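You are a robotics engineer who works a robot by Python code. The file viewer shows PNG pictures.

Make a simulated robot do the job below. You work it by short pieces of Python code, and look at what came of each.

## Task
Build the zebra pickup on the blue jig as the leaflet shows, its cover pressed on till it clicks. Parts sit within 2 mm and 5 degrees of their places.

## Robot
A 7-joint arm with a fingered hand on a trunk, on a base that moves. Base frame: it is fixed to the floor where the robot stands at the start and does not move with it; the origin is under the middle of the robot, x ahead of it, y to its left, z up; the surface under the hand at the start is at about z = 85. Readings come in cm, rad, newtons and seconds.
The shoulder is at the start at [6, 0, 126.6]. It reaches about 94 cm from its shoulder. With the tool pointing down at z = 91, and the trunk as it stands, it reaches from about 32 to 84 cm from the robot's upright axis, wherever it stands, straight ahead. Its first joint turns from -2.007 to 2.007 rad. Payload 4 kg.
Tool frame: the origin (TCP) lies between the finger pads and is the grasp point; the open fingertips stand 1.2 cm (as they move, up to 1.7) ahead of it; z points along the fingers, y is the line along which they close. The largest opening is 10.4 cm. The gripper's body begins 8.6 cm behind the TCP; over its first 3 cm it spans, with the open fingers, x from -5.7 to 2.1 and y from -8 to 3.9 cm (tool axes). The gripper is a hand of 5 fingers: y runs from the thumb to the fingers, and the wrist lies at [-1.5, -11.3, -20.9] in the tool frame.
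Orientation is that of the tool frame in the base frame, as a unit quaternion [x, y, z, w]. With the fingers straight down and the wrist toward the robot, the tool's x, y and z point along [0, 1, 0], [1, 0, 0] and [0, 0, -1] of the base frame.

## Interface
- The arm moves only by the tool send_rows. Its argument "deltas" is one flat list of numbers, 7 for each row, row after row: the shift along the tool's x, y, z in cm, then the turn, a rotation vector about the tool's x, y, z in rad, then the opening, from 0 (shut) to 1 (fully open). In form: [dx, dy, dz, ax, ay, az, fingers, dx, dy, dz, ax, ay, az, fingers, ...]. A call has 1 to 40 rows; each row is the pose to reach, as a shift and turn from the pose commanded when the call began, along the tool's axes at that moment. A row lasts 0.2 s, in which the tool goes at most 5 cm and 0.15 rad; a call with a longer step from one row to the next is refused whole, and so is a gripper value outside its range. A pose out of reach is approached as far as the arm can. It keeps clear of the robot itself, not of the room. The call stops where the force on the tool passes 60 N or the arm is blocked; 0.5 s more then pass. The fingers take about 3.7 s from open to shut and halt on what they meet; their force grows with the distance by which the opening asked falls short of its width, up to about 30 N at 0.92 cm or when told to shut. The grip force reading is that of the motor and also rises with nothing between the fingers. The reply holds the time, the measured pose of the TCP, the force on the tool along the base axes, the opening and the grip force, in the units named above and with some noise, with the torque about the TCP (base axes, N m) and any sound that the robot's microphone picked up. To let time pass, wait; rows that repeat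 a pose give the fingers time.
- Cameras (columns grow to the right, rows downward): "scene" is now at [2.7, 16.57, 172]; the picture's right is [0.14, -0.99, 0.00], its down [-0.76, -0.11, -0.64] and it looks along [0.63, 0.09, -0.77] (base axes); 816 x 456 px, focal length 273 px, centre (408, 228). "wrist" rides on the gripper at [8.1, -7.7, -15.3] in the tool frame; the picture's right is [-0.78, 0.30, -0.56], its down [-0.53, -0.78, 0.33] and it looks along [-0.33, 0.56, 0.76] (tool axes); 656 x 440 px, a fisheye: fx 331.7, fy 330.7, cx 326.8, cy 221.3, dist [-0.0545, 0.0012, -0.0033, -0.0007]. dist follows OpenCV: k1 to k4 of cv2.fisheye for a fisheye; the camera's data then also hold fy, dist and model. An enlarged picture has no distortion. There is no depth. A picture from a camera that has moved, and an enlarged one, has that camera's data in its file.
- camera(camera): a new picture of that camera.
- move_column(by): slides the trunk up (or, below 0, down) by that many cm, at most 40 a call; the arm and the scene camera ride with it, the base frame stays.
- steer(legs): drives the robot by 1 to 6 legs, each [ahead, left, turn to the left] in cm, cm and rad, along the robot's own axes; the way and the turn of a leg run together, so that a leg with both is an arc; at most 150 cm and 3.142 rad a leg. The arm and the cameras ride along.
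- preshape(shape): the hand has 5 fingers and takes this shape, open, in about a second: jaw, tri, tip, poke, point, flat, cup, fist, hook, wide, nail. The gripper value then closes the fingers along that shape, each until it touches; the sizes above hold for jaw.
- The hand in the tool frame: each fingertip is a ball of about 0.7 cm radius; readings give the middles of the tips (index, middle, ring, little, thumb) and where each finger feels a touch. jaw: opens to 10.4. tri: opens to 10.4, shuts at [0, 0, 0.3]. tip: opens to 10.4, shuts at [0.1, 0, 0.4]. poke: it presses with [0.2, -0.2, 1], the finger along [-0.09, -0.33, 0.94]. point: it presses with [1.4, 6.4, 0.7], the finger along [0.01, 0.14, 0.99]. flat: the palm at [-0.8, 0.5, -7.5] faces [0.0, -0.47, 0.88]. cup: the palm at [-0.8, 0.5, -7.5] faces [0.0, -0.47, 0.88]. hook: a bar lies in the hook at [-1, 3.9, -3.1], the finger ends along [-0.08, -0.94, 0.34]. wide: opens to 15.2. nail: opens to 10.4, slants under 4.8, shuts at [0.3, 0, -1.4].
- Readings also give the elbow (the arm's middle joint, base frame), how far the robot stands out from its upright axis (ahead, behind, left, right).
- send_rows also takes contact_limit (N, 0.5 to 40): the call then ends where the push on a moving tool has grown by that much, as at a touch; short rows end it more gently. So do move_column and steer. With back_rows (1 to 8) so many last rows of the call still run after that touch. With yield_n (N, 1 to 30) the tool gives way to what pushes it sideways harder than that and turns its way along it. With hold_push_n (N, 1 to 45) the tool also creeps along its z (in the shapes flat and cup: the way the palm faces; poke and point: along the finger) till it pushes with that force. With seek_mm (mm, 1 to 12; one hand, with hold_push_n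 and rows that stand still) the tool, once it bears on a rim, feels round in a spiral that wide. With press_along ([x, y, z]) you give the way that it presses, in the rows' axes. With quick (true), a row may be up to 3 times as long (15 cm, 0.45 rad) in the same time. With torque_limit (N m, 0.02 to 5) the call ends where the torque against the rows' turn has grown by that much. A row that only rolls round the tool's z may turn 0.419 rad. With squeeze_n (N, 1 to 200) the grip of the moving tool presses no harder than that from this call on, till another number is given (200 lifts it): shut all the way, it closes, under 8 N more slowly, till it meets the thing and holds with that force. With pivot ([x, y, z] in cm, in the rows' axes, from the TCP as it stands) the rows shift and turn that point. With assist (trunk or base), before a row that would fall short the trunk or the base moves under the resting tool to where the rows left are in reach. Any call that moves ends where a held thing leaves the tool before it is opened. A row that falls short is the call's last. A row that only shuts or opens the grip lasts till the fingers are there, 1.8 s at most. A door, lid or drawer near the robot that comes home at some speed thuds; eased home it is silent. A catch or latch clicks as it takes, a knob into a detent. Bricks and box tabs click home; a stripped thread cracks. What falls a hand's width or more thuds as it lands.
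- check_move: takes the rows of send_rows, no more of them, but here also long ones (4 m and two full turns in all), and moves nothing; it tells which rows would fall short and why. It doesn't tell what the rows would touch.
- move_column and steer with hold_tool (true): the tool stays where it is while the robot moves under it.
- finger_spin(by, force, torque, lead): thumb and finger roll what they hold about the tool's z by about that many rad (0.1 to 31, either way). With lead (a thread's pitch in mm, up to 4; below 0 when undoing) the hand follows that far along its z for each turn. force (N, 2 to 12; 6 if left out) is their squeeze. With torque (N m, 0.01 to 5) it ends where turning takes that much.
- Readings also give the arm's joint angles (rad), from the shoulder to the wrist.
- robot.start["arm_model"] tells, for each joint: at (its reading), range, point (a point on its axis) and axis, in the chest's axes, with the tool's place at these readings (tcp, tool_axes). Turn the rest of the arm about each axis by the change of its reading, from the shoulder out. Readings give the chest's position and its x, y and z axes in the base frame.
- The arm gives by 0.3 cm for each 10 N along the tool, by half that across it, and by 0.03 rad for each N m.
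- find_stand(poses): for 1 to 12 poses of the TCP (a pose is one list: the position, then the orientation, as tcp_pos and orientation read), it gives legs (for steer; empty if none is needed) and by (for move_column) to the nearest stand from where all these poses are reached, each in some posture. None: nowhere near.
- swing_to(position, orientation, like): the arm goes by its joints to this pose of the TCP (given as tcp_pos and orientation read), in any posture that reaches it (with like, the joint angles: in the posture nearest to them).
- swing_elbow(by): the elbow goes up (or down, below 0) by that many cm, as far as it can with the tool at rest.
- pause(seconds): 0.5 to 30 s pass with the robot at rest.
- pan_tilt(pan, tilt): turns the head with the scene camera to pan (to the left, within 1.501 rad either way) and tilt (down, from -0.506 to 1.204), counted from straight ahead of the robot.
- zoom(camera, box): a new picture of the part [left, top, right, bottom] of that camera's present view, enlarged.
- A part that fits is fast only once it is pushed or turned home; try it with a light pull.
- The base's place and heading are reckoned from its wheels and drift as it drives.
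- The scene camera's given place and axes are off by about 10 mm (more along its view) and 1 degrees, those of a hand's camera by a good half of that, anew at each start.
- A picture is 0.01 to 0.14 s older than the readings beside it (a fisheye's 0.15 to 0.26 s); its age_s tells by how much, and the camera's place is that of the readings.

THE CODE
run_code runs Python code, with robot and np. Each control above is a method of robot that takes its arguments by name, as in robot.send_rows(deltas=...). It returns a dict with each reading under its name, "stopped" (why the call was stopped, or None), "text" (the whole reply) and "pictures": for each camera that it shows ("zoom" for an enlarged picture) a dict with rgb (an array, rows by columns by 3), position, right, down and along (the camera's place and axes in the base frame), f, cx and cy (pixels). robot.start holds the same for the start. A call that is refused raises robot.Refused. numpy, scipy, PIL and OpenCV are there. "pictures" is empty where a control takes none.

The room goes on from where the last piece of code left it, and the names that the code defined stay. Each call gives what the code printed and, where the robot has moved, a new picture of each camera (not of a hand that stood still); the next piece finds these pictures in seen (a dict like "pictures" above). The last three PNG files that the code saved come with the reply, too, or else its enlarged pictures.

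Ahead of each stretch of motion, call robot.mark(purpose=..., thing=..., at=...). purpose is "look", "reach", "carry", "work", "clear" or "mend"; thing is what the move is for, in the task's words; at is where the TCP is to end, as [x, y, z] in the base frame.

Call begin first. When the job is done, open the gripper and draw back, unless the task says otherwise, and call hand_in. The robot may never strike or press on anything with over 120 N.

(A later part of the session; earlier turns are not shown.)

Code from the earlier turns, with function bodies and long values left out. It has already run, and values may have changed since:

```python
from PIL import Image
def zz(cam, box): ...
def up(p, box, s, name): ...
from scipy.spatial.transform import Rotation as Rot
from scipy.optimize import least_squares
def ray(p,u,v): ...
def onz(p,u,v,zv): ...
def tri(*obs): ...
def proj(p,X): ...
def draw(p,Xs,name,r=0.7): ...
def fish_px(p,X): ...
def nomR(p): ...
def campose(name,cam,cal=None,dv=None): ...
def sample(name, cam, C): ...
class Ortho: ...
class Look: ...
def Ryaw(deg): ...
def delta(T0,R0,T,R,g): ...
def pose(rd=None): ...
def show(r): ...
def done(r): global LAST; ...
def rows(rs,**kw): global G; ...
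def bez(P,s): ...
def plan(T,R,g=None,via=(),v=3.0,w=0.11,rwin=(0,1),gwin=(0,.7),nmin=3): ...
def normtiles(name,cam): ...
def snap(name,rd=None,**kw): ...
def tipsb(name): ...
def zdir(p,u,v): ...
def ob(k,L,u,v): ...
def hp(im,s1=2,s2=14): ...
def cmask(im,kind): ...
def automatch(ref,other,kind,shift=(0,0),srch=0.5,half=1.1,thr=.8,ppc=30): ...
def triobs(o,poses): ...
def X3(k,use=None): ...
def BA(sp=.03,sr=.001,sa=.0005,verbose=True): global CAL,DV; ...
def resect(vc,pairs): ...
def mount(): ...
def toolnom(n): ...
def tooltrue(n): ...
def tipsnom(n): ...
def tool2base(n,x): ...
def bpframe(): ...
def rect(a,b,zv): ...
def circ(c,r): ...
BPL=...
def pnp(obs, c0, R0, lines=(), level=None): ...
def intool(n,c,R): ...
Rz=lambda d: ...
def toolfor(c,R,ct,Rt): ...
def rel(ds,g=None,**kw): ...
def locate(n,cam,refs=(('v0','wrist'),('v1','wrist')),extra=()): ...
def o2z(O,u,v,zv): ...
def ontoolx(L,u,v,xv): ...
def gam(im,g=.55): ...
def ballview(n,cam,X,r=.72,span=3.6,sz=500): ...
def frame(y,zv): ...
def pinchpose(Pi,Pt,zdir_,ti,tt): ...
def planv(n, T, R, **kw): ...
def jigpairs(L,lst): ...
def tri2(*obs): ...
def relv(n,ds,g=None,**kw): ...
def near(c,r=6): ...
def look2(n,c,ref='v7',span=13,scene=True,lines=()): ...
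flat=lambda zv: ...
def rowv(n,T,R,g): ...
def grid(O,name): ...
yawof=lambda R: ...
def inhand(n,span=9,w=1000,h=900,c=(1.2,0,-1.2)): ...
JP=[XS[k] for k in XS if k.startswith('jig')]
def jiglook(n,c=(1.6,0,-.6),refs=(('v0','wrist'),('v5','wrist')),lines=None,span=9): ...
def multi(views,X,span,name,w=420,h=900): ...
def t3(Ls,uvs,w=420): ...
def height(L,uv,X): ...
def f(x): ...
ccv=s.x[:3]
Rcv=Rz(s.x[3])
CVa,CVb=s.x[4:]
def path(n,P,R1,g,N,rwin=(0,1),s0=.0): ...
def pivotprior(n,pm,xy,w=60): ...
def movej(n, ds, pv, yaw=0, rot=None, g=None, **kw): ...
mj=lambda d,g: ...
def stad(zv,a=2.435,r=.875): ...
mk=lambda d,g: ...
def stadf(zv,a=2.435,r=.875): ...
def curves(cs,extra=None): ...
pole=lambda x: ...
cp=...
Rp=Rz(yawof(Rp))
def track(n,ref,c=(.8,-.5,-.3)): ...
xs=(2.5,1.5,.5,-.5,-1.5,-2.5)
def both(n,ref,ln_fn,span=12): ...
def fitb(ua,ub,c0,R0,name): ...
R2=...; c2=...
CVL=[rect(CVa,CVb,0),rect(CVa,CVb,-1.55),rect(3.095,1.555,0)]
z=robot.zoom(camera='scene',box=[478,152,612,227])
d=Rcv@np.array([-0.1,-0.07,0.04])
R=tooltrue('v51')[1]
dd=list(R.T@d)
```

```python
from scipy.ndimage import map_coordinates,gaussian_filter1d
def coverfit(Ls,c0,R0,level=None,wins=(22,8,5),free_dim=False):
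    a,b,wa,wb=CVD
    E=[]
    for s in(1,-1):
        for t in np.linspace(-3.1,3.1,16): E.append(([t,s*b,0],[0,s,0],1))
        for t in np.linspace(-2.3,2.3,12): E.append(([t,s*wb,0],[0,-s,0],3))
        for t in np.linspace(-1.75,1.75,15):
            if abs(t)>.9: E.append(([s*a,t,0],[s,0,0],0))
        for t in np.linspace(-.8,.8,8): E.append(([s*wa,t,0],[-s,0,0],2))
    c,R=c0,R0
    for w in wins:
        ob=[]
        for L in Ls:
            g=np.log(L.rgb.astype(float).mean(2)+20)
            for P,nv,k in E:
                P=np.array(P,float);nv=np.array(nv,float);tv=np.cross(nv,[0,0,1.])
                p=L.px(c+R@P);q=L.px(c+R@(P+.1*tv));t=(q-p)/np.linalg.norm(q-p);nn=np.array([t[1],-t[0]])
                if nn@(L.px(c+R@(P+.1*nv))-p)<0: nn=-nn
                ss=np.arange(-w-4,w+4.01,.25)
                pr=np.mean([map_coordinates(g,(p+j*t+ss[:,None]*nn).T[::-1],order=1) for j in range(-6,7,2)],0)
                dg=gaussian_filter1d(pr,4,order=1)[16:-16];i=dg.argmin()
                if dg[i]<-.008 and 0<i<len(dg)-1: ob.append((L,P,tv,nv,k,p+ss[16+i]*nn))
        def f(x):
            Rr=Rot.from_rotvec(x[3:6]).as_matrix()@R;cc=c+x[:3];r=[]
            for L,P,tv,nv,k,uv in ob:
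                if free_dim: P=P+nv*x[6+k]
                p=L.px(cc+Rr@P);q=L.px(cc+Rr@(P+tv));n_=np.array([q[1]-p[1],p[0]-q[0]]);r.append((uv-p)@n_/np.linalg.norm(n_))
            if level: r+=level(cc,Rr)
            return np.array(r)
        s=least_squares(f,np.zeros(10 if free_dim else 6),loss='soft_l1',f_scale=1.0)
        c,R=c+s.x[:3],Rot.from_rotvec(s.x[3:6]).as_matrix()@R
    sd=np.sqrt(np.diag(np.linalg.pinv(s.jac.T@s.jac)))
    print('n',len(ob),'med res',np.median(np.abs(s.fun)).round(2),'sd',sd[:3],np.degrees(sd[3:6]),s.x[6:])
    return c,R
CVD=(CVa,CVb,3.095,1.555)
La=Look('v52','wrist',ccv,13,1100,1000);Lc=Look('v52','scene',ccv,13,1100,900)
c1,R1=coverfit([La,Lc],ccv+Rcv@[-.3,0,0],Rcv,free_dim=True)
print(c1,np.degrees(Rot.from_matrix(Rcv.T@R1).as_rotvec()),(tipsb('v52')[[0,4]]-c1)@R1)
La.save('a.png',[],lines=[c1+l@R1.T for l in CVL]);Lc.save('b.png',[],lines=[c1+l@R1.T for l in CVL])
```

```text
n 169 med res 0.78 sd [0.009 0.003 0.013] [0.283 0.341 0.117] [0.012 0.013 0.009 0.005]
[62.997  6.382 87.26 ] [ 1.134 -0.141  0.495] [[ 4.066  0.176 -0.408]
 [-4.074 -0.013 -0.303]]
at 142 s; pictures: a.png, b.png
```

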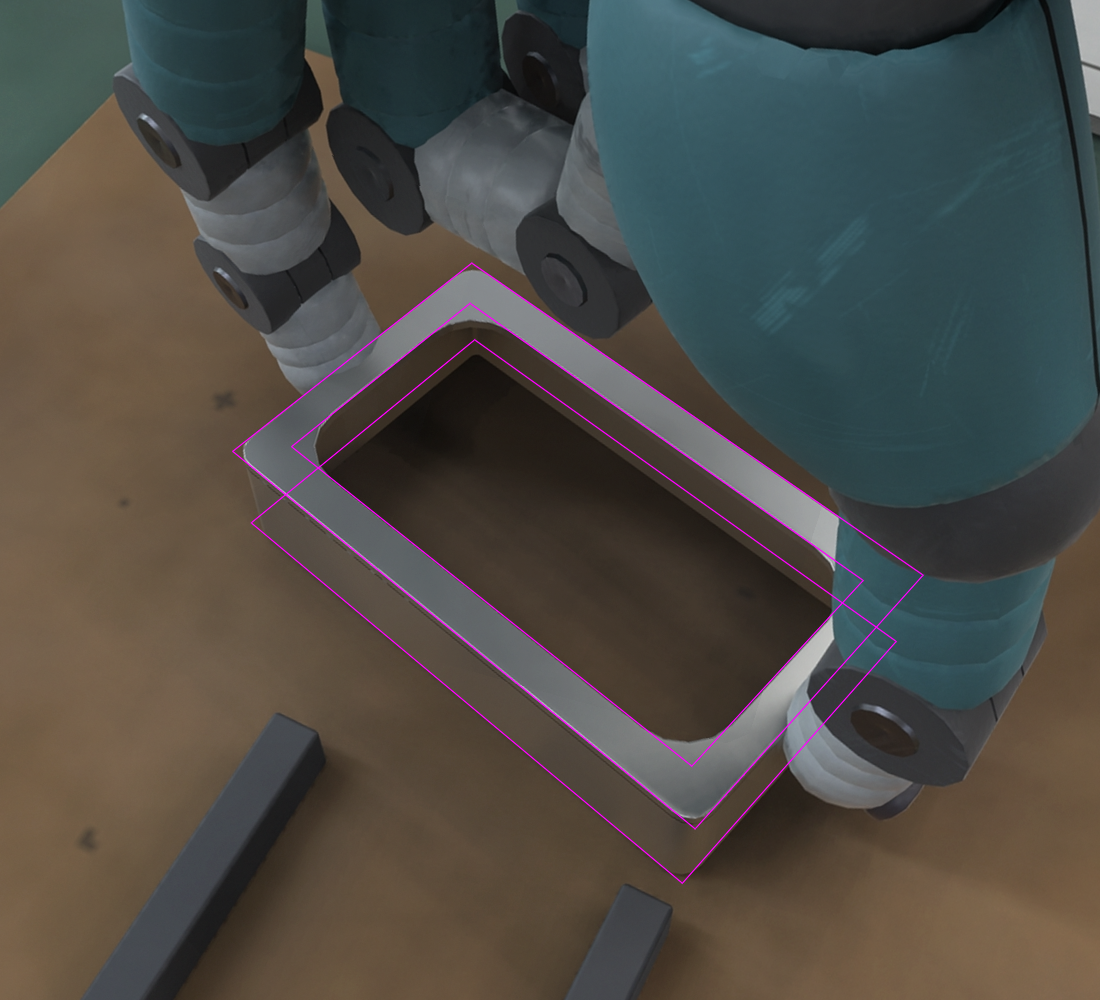

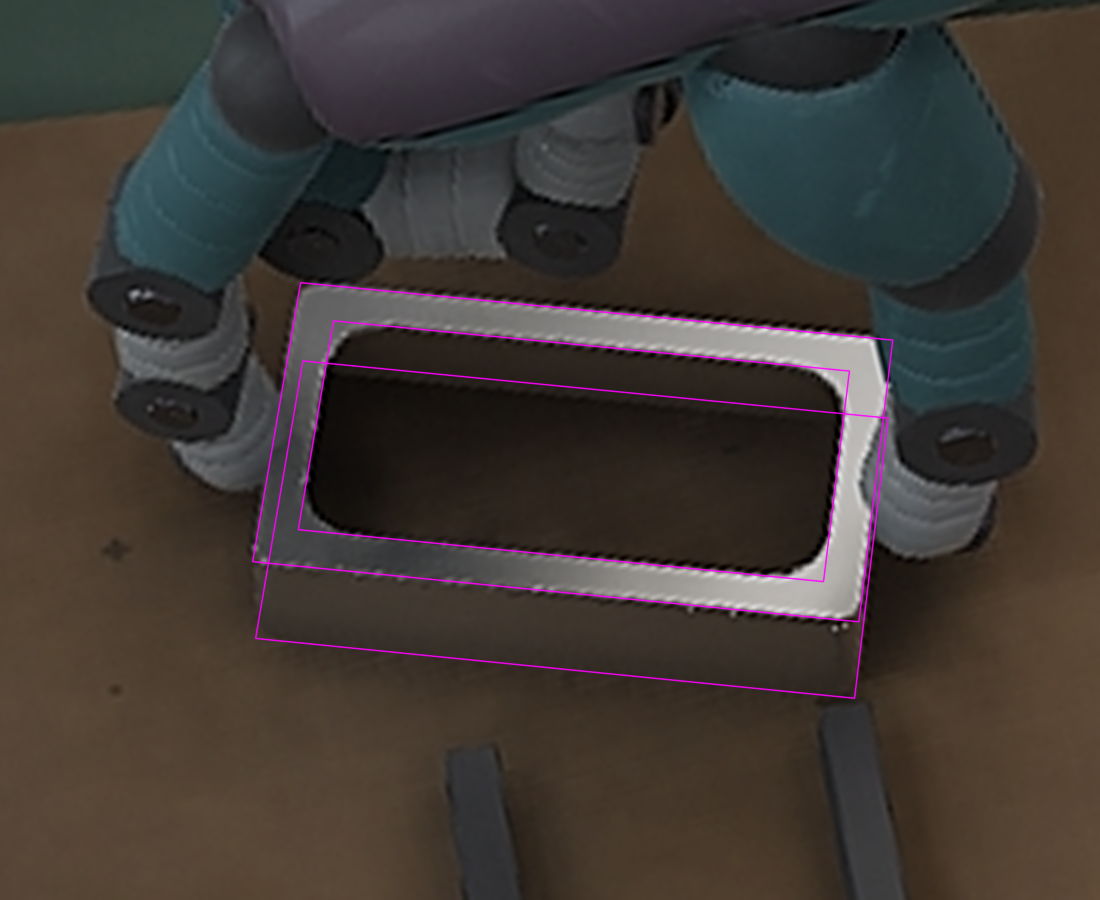

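```python
c0_,R0_=coverfit([Look('v51','wrist',ccv,13,1100,1000),Look('v51','scene',ccv,13,1100,900)],ccv,Rcv,free_dim=True)
print('flat on tray',c0_,np.degrees(Rot.from_matrix(Rcv.T@R0_).as_rotvec()))
CVD=(CVa+.01,CVb+.012,3.087,1.55)
c1,R1=coverfit([La,Lc],c1,R1,level=lambda c,R:[(c[2]-87.22)*100,R[2,0]*1500,R[2,1]*1500],wins=(6,5))
print(c1,np.degrees(Rot.from_matrix(Rcv.T@R1).as_rotvec()))
ct,Rt=intool('v52',c1,R1);print(ct)
Tt,Rtt=toolfor(cp+Rp@[-.05,0.01,3.15],Rp@Rz(-0.3),ct,Rt)
T=tooltrue('v52')[0];print(Tt,Rtt)
rs=path('v52',[T+[0,0,4],T+[0,0,7],Tt+[3,1.2,2.5],Tt+[0,0,1.3],Tt],Rtt,0.0,18,rwin=(.18,.9),s0=.35)
T0,R0=tooltrue('v52')
for q in rs: print((T0+R0@np.array(q[:3])).round(2),np.degrees(q[5]).round(1))
print(robot.check_move(deltas=[float(x) for q in rs for x in q])['text'])
```

```text
n 165 med res 0.69 sd [0.009 0.003 0.012] [0.252 0.318 0.103] [0.026 0.011 0.003 0.007]
flat on tray [63.095  6.665 87.182] [ 0.248  0.229 -0.174]
n 169 med res 0.77 sd [0.005 0.003 0.008] [0.053 0.094 0.058] []
[63.     6.383 87.256] [ 0.852 -0.023  0.466]
[ 0.001 -0.246  0.04 ]
[45.23  -0.663 92.187] [[-0.999  0.04   0.009]
 [ 0.04   0.999 -0.006]
 [-0.009 -0.006 -1.   ]]
max step 2.6279475775719323 0.026651282437171856
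[63.07  6.62 88.01] 0.0
[63.    6.59 88.88] 0.0
[62.75  6.49 89.84] 0.0
[62.17  6.25 90.81] -0.1
[61.14  5.82 91.72] -0.7
[59.58  5.19 92.51] -1.8
[57.55  4.36 93.11] -3.3
[55.21  3.4  93.52] -4.8
[52.79  2.41 93.73] -6.3
[50.52  1.49 93.75] -7.8
[48.61  0.71 93.62] -9.4
[47.16  0.12 93.4 ] -10.9
[46.19 -0.27 93.12] -12.4
[45.63 -0.5  92.83] -13.7
[45.35 -0.61 92.57] -14.5
[45.25 -0.65 92.37] -14.8
[45.23 -0.66 92.23] -14.8
[45.23 -0.66 92.19] -14.8
every row is in reach
fingertips at the last pose, as now bent (base frame): [[45.2, 3.0, 91.8], [45.9, -1.1, 97.6], [47.5, -1.5, 98.5], [48.6, -1.7, 99.0], [45.0, -5.2, 91.9]]
at 142 s; pictures: scene, wrist
```

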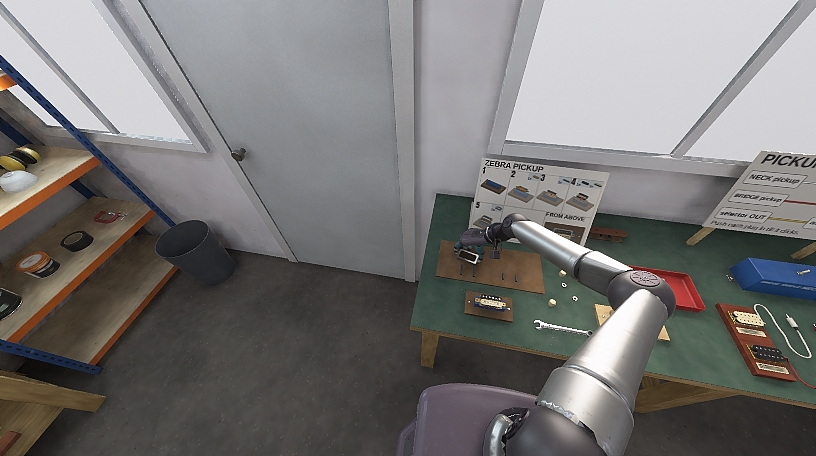

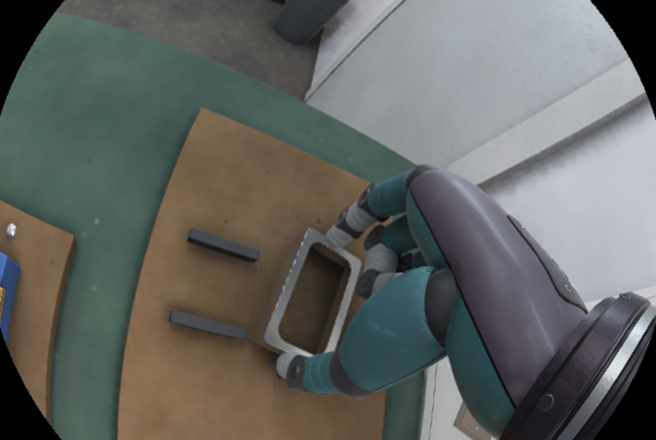

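```python
robot.mark(purpose='carry',thing='cover',at=[45.23,-0.66,90.5])
r=rows(rs+[rs[-1]])
La,Lb,cc,RR=both('v53',(('v48','wrist'),('v45','wrist')),CVL)
def cfit(n,cc,RR):
    A=Look(n,'wrist',cp+[0,0,1],12,1100,1000);Bq=Look(n,'scene',cp+[0,0,1],12,1100,900)
    c,R=coverfit([A,Bq],cc,RR,wins=(9,5,4))
    print('fit in plate',(c-cp)@Rp,np.degrees(Rot.from_matrix(Rp.T@R).as_rotvec()),'bottom',(c+R@[0,0,-1.55]-cp)@Rp);return c,R
c1,R1=cfit('v53',cc,RR)
```

```text
stopped: None | t 145.5 tcp [45.03 -0.79 92.32] rpy [-0.812  0.44  87.476] F [-0.4, 0.7, 0.0] tq [-0.01, 0.0, 0.01] open 6.96 ff 6.1
   fingertips: [[0.2, 3.82, 0.41], [-0.9, -0.23, -5.91], [-2.47, -0.51, -6.46], [-3.76, -0.49, -7.15], [0.12, -4.41, 0.42]]
   touch: [[0.09, 3.36, 0.5], -, -, -, [0.12, -3.8, 0.32]]
   joint angles: [1.145, 1.548, 1.154, 1.801, -0.993, 0.813, -1.239]
   elbow: [20.32, -31.82, 127.45]
   joints allow a turn about the tool's z of: [6.283, -2.443]
   robot x, y, heading: [-0.45, -0.21, -0.001]
('v53', 'wrist') shift [0.028 0.041 0.076] rot [-0.045  0.006  0.031] n 341 med mrad 0.41302379290680896
('v53', 'scene') shift [-0.002  0.043 -0.05 ] rot [-0.011 -0.021  0.006] n 179 med mrad 0.1761559783689948
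in plate [-0.121 -0.028  3.279] [-0.298  0.206 -0.624]
n 98 med res 0.61 sd [0.004 0.003 0.008] [0.12  0.116 0.074] []
fit in plate [-0.144  0.014  3.277] [ 0.42  -0.305 -1.07 ] bottom [-0.136  0.025  1.727]
at 146 s; pictures: scene, wrist, a.png, b.png
```

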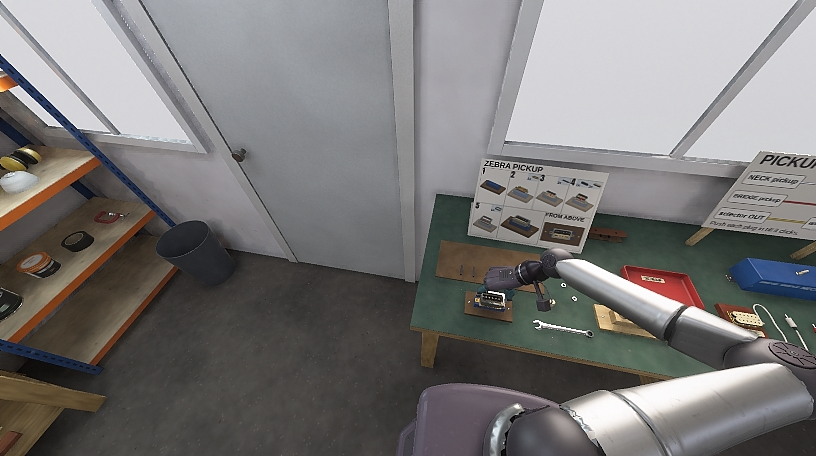

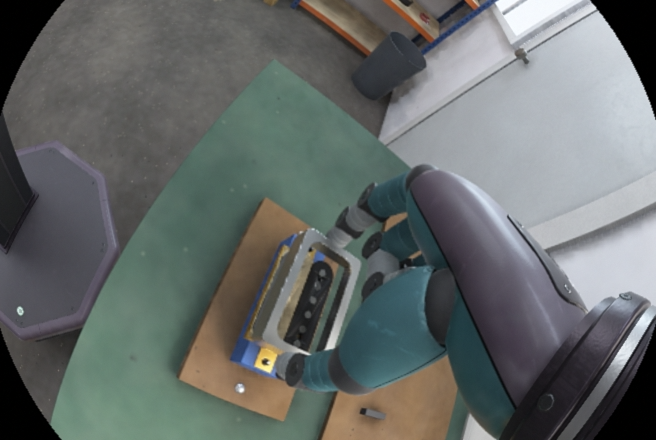

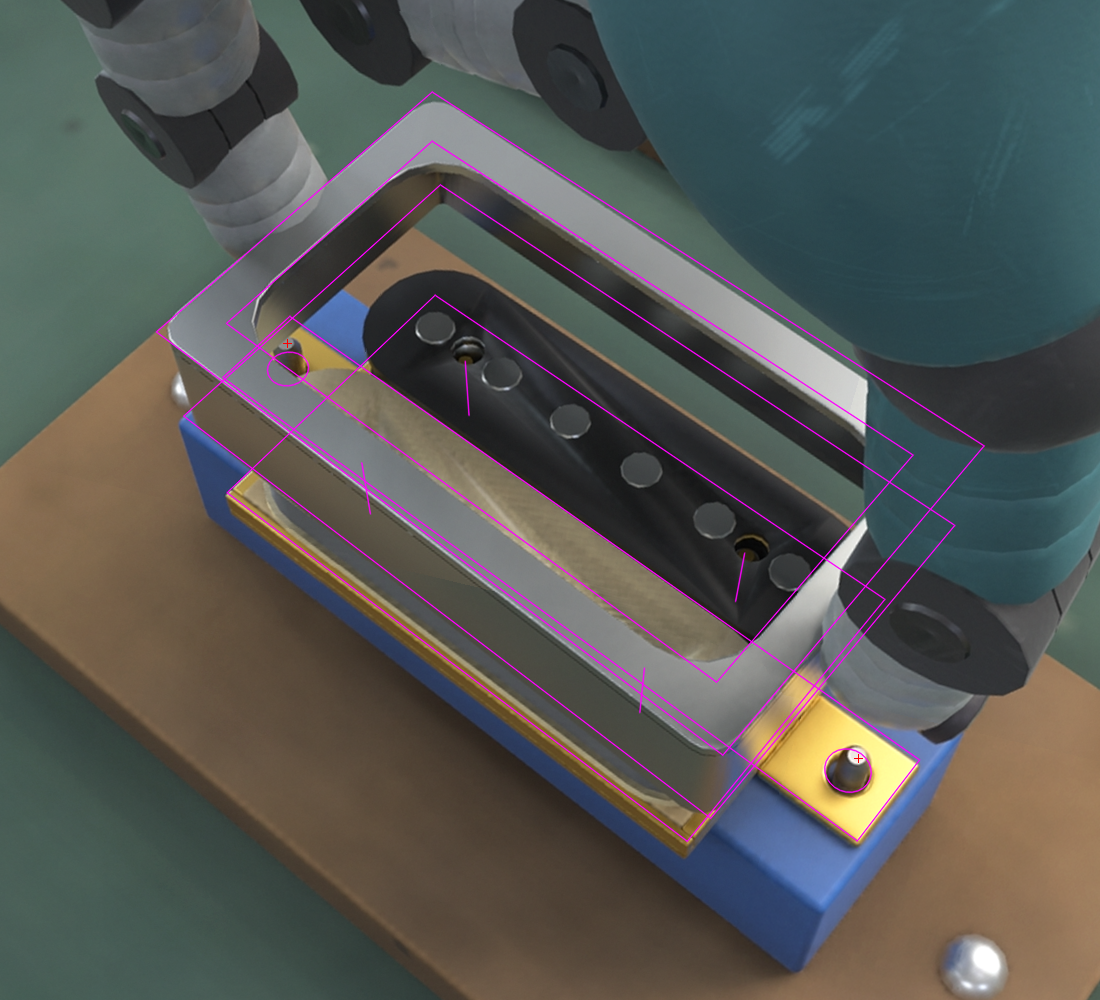

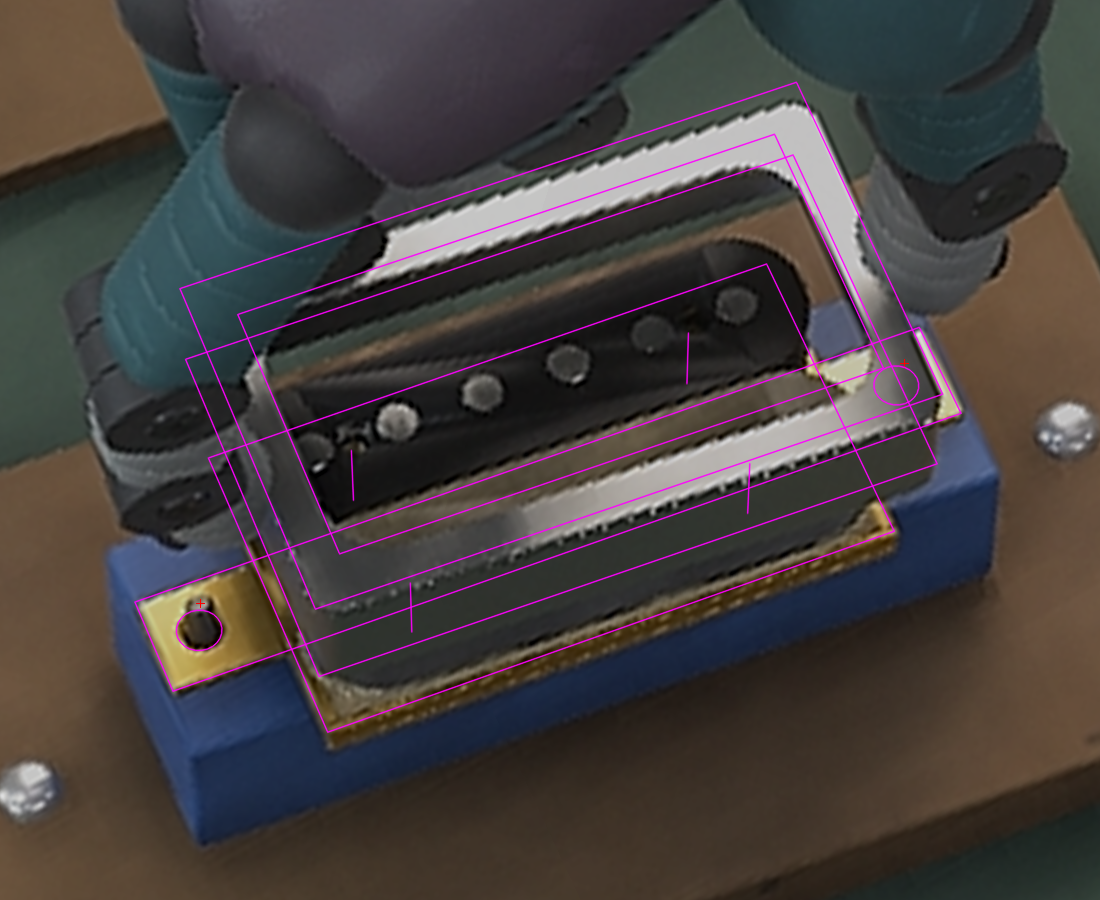

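```python
done(robot.pause(seconds=0.5))
n='v54';snap(n);locate(n,'wrist',refs=(('v48','wrist'),('v45','wrist')));locate(n,'scene',refs=[('v0','scene')])
def cfit(n,cc,RR,wins=(14,8,5,4),draw=True):
    A=Look(n,'wrist',cp+[0,0,1],12,1100,1000);Bq=Look(n,'scene',cp+[0,0,1],12,1100,900)
    c,R=coverfit([A,Bq],cc,RR,wins=wins)
    print('fit in plate',(c-cp)@Rp,np.degrees(Rot.from_matrix(Rp.T@R).as_rotvec()),'bottom',(c+R@[0,0,-1.55]-cp)@Rp)
    ln=[c+l@R.T for l in CVL]
    if draw: A.save('a.png',JP[:2],lines=ln);Bq.save('b.png',JP[:2],lines=ln)
    return c,R,A,Bq
T,R=tooltrue(n);cc,RR=T+R@ct,R@Rt;print((cc-cp)@Rp)
c1,R1,La,Lb=cfit(n,cc,RR)
```

```text
stopped: None | t 146.0 tcp [45.03 -0.79 92.32] rpy [-0.812  0.44  87.476] F [0.6, -0.4, -0.6] tq [0.01, -0.01, 0.0] open 6.96 ff 6.0
   mean force: [0.21, 0.05, -0.36]
   fingertips: [[0.2, 3.82, 0.41], [-0.9, -0.23, -5.91], [-2.47, -0.51, -6.46], [-3.76, -0.49, -7.15], [0.12, -4.41, 0.42]]
   touch: [[0.03, 3.46, 0.39], -, -, -, [0.07, -3.78, 0.36]]
   joint angles: [1.145, 1.548, 1.154, 1.801, -0.993, 0.813, -1.239]
   elbow: [20.32, -31.82, 127.45]
   robot x, y, heading: [-0.45, -0.21, -0.001]
('v54', 'wrist') shift [-0.073  0.018  0.012] rot [-0.029 -0.004  0.037] n 347 med mrad 0.4364309744352632
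('v54', 'scene') shift [ 0.003  0.049 -0.035] rot [-0.018 -0.011  0.011] n 178 med mrad 0.19862399152712343
[-0.142  0.075  3.215]
n 142 med res 0.54 sd [0.004 0.003 0.006] [0.11  0.09  0.066] []
fit in plate [-0.166  0.119  3.214] [ 0.402 -0.316 -1.082] bottom [-0.157  0.13   1.664]
at 146 s; pictures: scene, wrist, a.png, b.png
```

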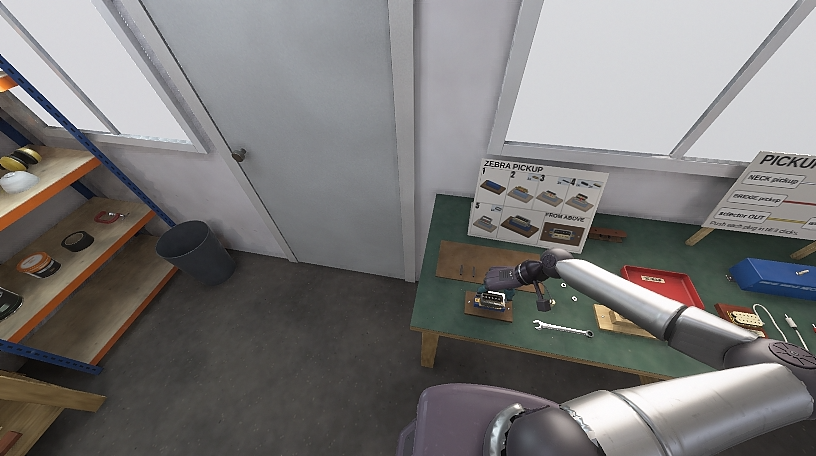

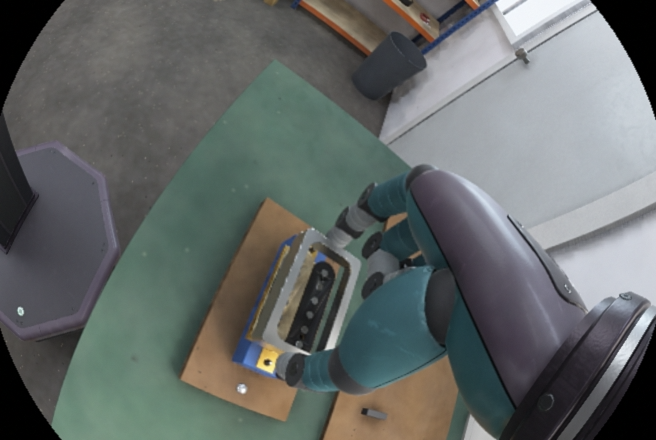

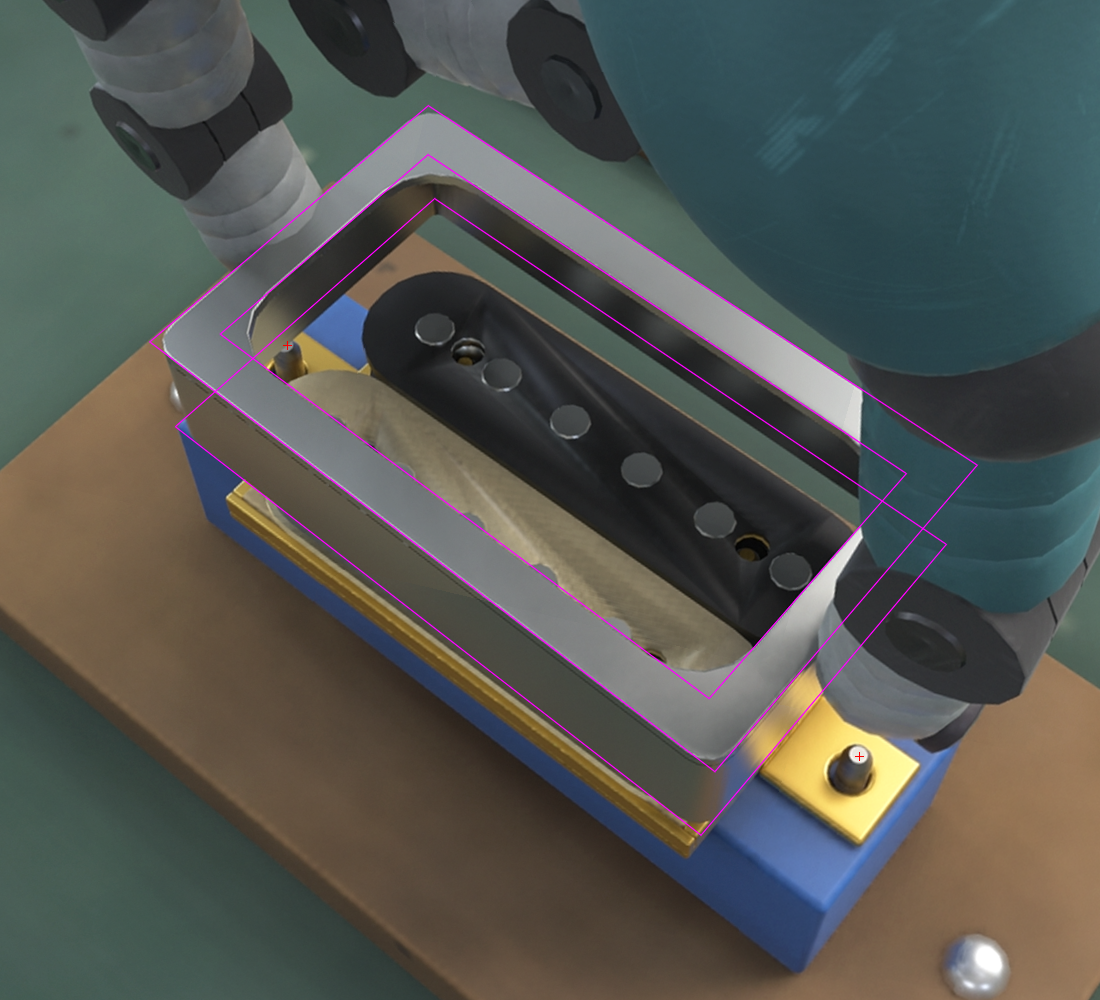

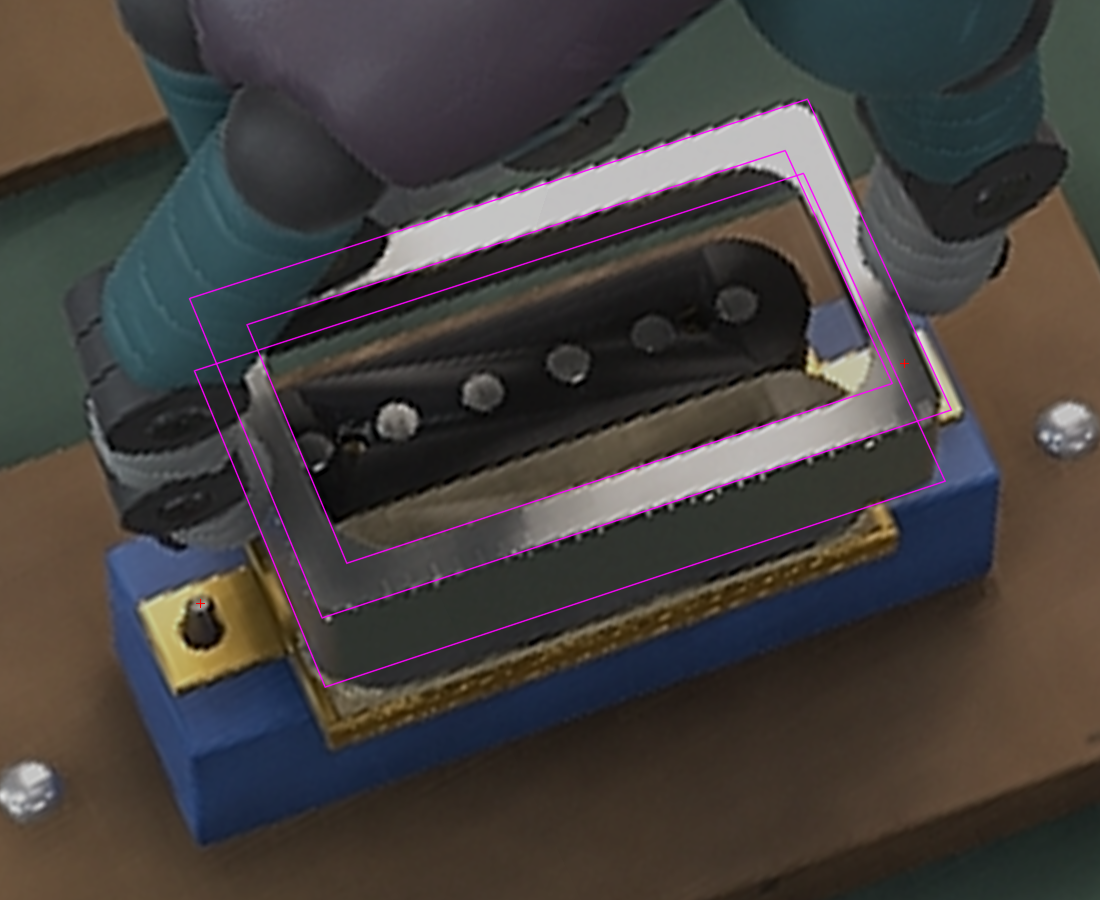

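```python
ct,Rt=intool('v54',c1,R1)
c2,R2=fitb([(434.5,329),(502,374),(570,421),(641,470),(715,520),(790,571.5)],[None,(397,421),(483,392),(568,363),(653,333),(737,304)],c2,R2,'black')
L5=Look('v50','scene',cp+[0,0,.5],12,1100,900)
for nm,uv in(('black',[(311,429),(398,399),(483,370),(568,340),(653,311),(738,281)]),('cream',[(371,566),(458,535),(545,505),(630,474),(715,444),(801,414)])):
    c,R=pnp([(L5,pole(x),u) for x,u in zip(xs,uv)],c2,R2,level=lambda c,R:[(c[2]-c2[2])*300,R[2,0]*3000,R[2,1]*3000]);print(nm,(c-cp)@Rp,np.degrees(Rot.from_matrix(Rp.T@R).as_rotvec()))
A=Look('v54','wrist',cp+Rp@[-3,1.3,0],4,800,700).save('a.png',JP[:2],lines=[cp+l@Rp.T for l in BPL])
A2=Look('v54','wrist',cp+Rp@[3,1.3,0],4,800,700).save('b.png',JP[:2],lines=[cp+l@Rp.T for l in BPL])
L5.save('c.png',JP[:2],lines=[cp+l@Rp.T for l in BPL])
```

```text
pnp res [ 0.5 -0.3 -0.3  0.1  0.4  0.   0.4 -0.6 -0.3 -0.7  0.4 -0.5  0.8  0.5  0.1  0.1  0.1 -0.1 -0.2  0.8  0.1  0.8 -0. ] sd [0.01  0.005 0.018] [0.59  0.287 0.343]
black [-0.069 -0.89   1.074] [-0.    -0.004 -0.258]
pnp res [ 0.3  0.1 -0.7  0.3 -0.1 -0.4  0.3  0.1  0.2 -0.4 -0.1  0.3 -0.   0.  -0. ] sd [0.008 0.007 0.005] [0.029 0.029 0.252]
black [-0.072 -0.891  1.074] [-0.    -0.    -0.147]
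pnp res [ 0.6 -0.2  0.1  0.2 -0.8 -0.3  0.   0.3  0.5  0.1 -0.4 -0.   0.  -0.   0. ] sd [0.008 0.007 0.005] [0.029 0.029 0.248]
cream [-0.068  0.908  1.074] [-0.     0.     0.073]
at 146 s; pictures: a.png, b.png, c.png
```

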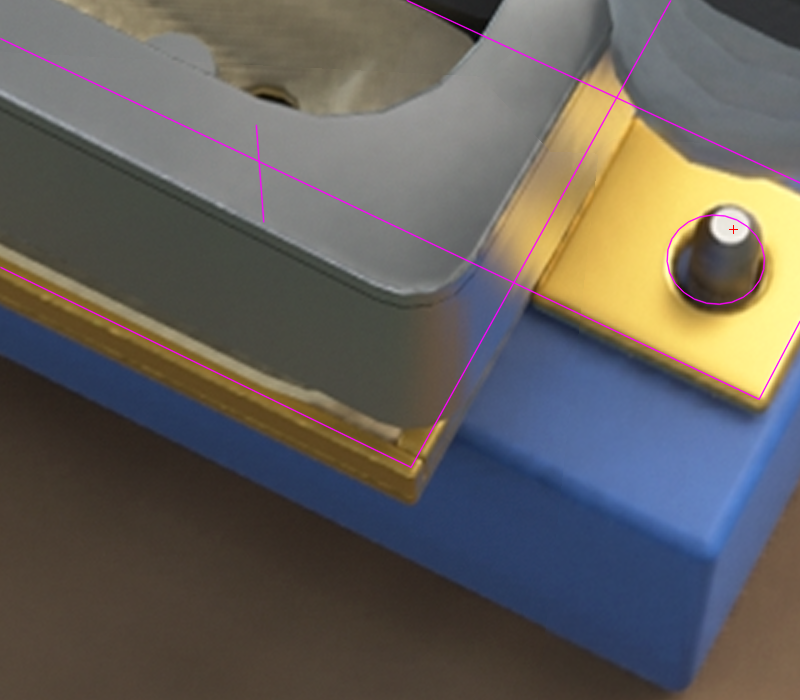

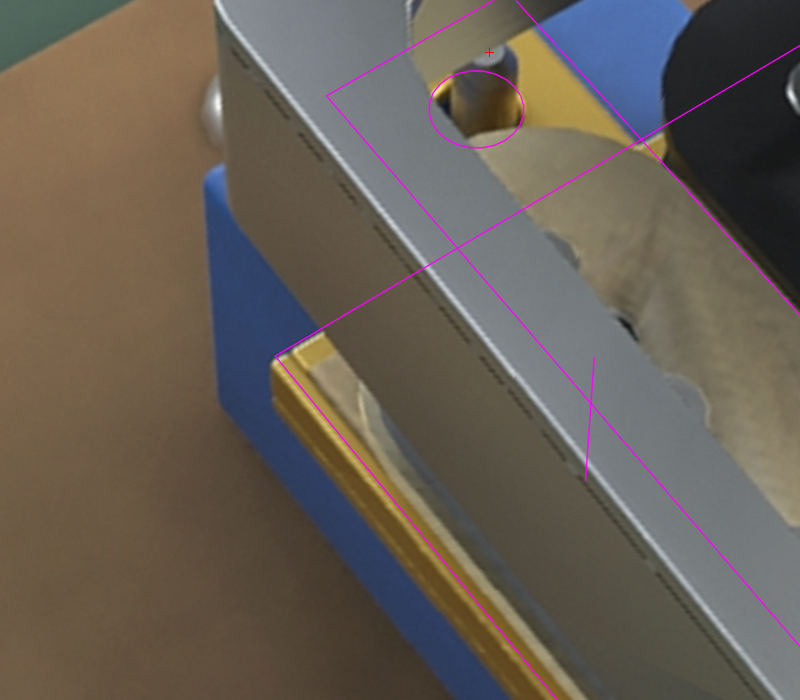

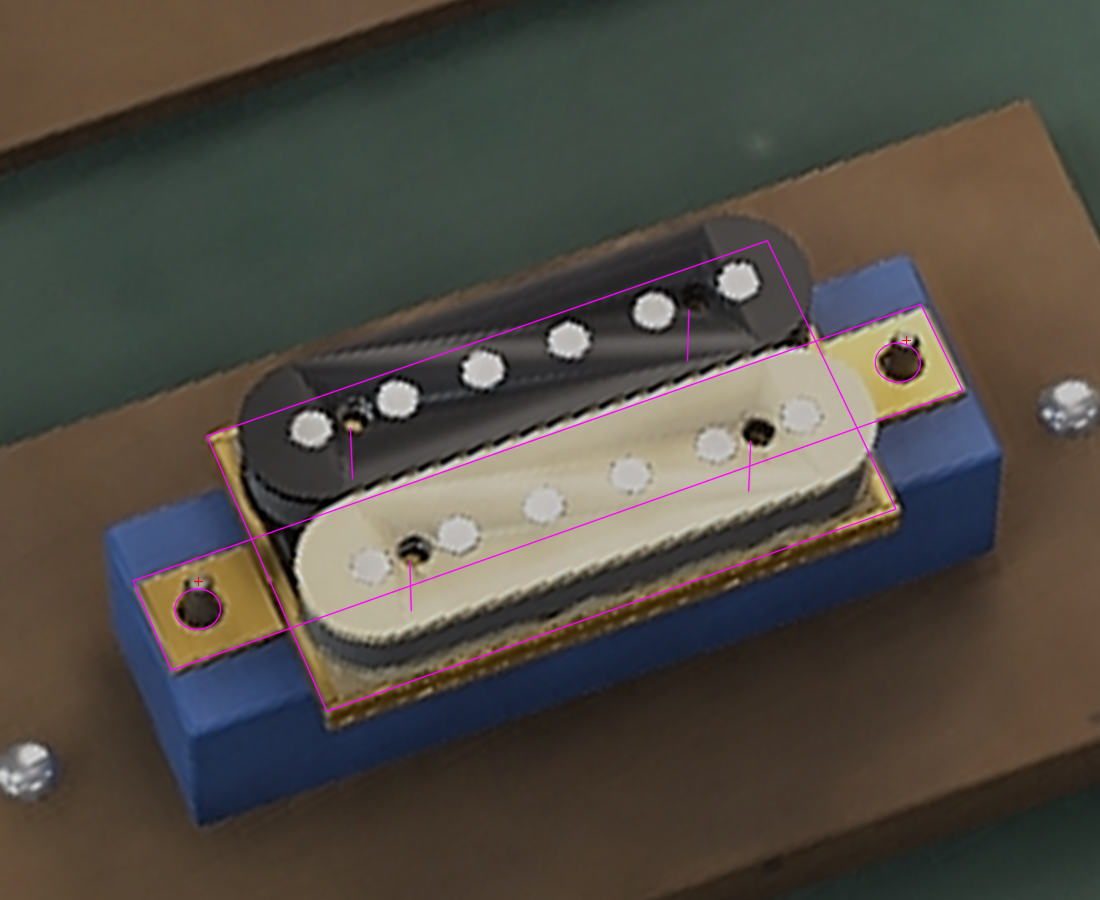

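```python
r=movej('v54',[[.105,-.11,-.2],[.105,-.11,-.4],[.105,-.11,-.6],[.105,-.11,-.85],[.105,-.11,-1.1],[.105,-.11,-1.35],[.105,-.11,-1.35],[.105,-.11,-1.35]],c1,rot=[-.3,.3,.9],contact_limit=3)
def cview(n,ref):
    snap(n);locate(n,'wrist',refs=((ref,'wrist'),('v48','wrist')));locate(n,'scene',refs=[('v0','scene')])
    T,R=tooltrue(n);cc,RR=T+R@ct,R@Rt;print('by hand',(cc-cp)@Rp,'tips',(tipsb(n)[[0,4]]-cp)@Rp)
    return cfit(n,cc,RR)
c1,R1,La,Lb=cview('v55','v54')
```

```text
stopped: None | t 147.8 tcp [45.27 -0.73 90.82] rpy [-1.151  0.326 88.278] F [-0.2, 0.4, 0.5] tq [0.02, 0.01, 0.02] open 6.96 ff 5.7
   mean force: [-0.01, 0.03, -0.56]
   fingertips: [[0.2, 3.82, 0.41], [-0.9, -0.23, -5.91], [-2.47, -0.51, -6.46], [-3.76, -0.49, -7.15], [0.12, -4.41, 0.42]]
   touch: [[0.08, 3.39, 0.46], -, -, -, [0.15, -3.75, 0.27]]
   joint angles: [1.131, 1.574, 1.136, 1.778, -1.002, 0.806, -1.271]
   elbow: [21.03, -31.7, 126.33]
   joints allow a turn about the tool's z of: [6.283, -2.443]
   robot x, y, heading: [-0.45, -0.21, -0.001]
('v55', 'wrist') shift [-0.081 -0.049  0.032] rot [-0.086  0.033 -0.005] n 356 med mrad 0.4164268568911716
('v55', 'scene') shift [-0.004  0.04  -0.025] rot [-0.006 -0.013  0.007] n 178 med mrad 0.18667725212439956
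by hand [-0.083 -0.121  1.889] tips [[ 4.005  0.039  1.488]
 [-4.225 -0.067  1.538]]
n 140 med res 0.98 sd [0.004 0.003 0.007] [0.112 0.098 0.069] []
fit in plate [-0.058 -0.143  1.827] [-0.182 -0.815  0.025] bottom [-0.036 -0.148  0.277]
at 148 s; pictures: scene, wrist, a.png, b.png
```

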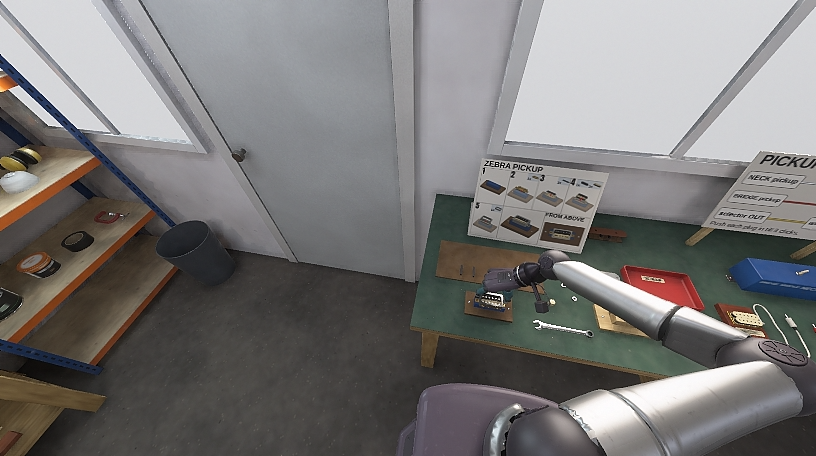

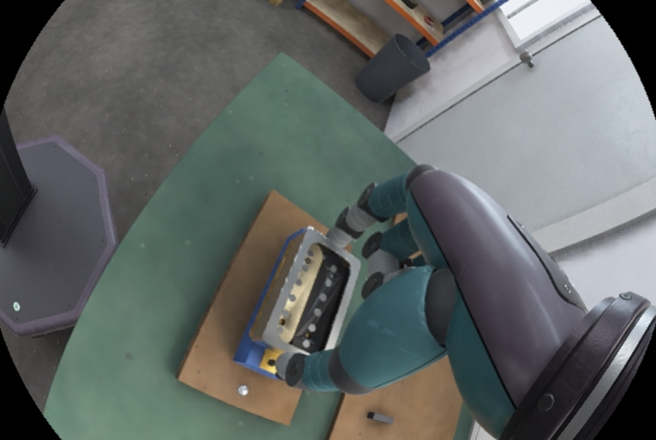

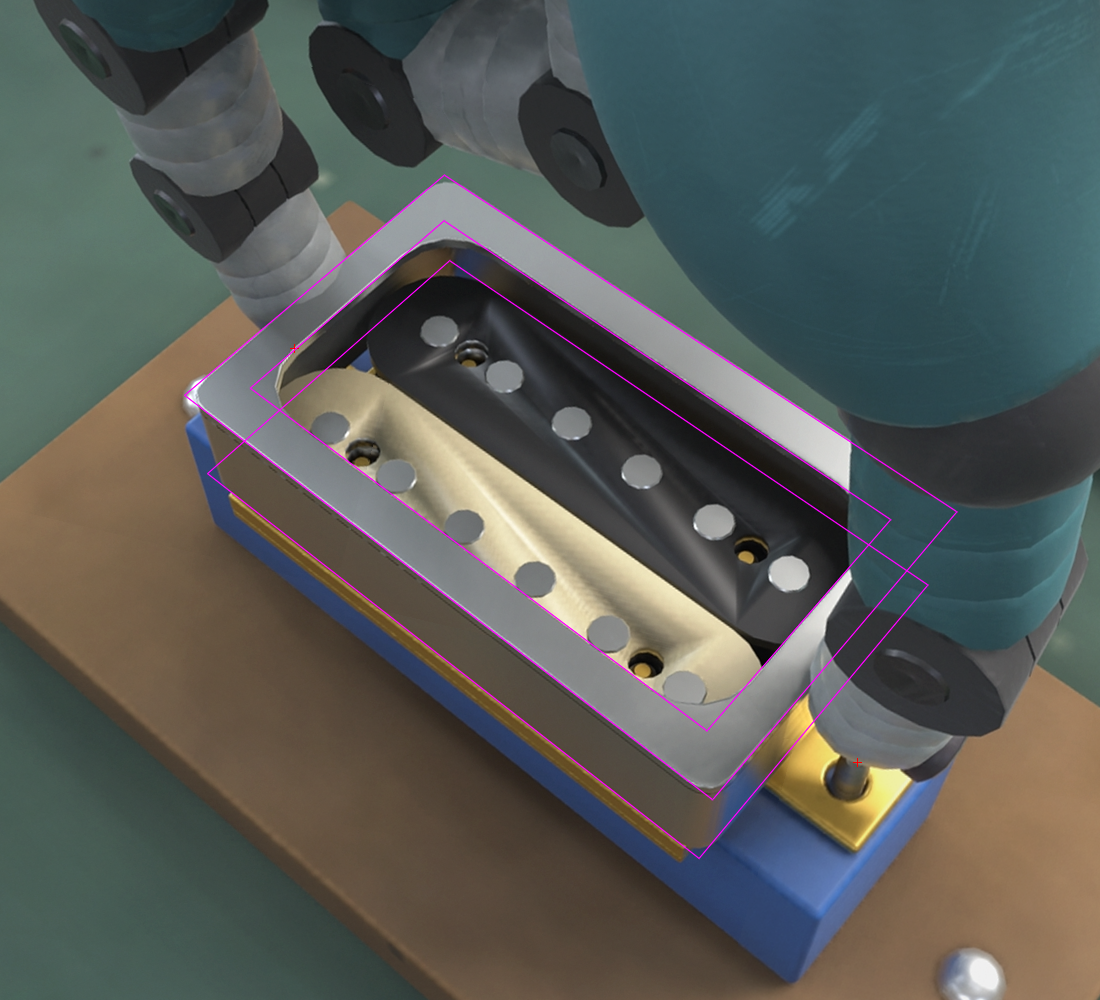

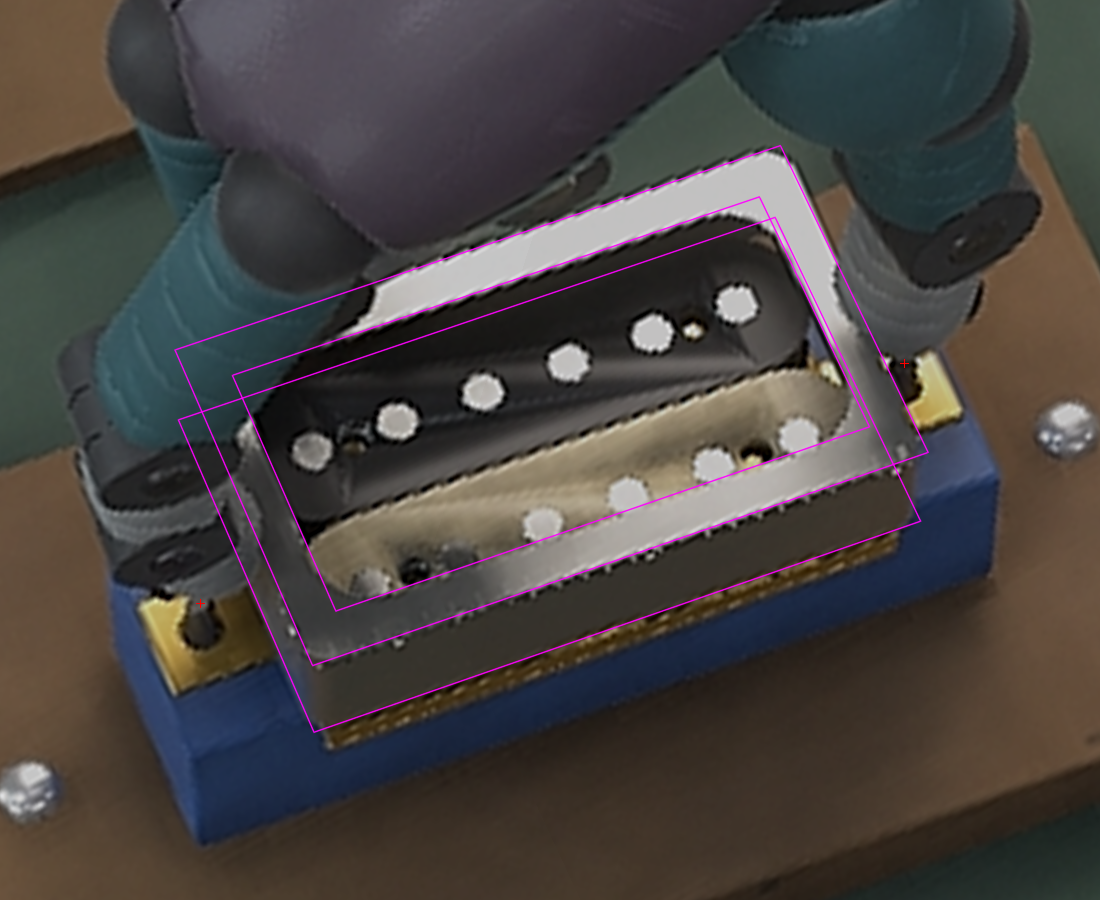

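```python
r=movej('v55',[[.01,.12,-.08],[.01,.13,-.22],[.01,.13,-.36],[.01,.13,-.5],[.01,.13,-.6],[.01,.13,-.6],[.01,.13,-.6]],c1,contact_limit=5)
print(r['text'][:600])
c1,R1,La,Lb=cview('v56','v54')
```

```text
stopped: None | t 149.4 tcp [45.09 -0.73 90.35] rpy [-1.267  0.441 88.391] F [0.0, 1.0, 3.0] tq [-0.04, -0.03, -0.04] open 6.96 ff 5.5
   mean force: [0.62, 0.08, 2.9]
   fingertips: [[-0.02, 3.79, 0.51], [-0.9, -0.23, -5.91], [-2.47, -0.51, -6.46], [-3.76, -0.49, -7.15], [0.03, -4.33, 0.36]]
   touch: [[0.01, 3.44, 0.37], -, -, -, [-0.04, -3.81, 0.42]]
   joint angles: [1.131, 1.581, 1.122, 1.777, -1.009, 0.794, -1.276]
   elbow: [21.0, -31.65, 126.13]
   joints allow a turn about the tool's z of: [0.524, -2.443]
   robot x, y, heading: [-0.45, -0.21, -0.001]
   heard: snap
t: 149.4
tcp_pos: [45.09, -0.73, 90.35]
orientation: [0.014, 1.0, -0.004, 0.011]
ft_force: [0.0, 1.0, 3.0]
mean force: [0.62, 0.08, 2.9]
wrist_torque: [-0.04, -0.03, -0.04]
opening: 6.96
finger_force: 5.5
shape: tip
fingertips: [[-0.02, 3.79, 0.51], [-0.9, -0.23, -5.91], [-2.47, -0.51, -6.46], [-3.76, -0.49, -7.15], [0.03, -4.33, 0.36]]
touch: [[0.01, 3.44, 0.37], -, -, -, [-0.04, -3.81, 0.42]]
joint angles: [1.131, 1.581, 1.122, 1.777, -1.009, 0.794, -1.276]
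elbow: [21.0, -31.65, 126.13]
joints allow a turn about the tool's z of: [0.524, -2.443]
trunk travel left (down, up): [-84.6, 14.4]
rob
('v56', 'wrist') shift [-0.045 -0.011 -0.052] rot [-0.082 -0.048 -0.004] n 348 med mrad 0.40129592317452745
('v56', 'scene') shift [-0.001 -0.029  0.012] rot [ 0.03  -0.003  0.024] n 177 med mrad 0.1958827322073533
by hand [-0.058  0.107  1.257] tips [[ 3.999  0.042  0.758]
 [-4.119  0.073  0.97 ]]
n 129 med res 0.5 sd [0.004 0.002 0.007] [0.097 0.099 0.061] []
fit in plate [-0.042  0.063  1.305] [ 0.854 -0.113 -0.028] bottom [-0.039  0.086 -0.245]
at 149 s; pictures: scene, wrist, a.png, b.png
```

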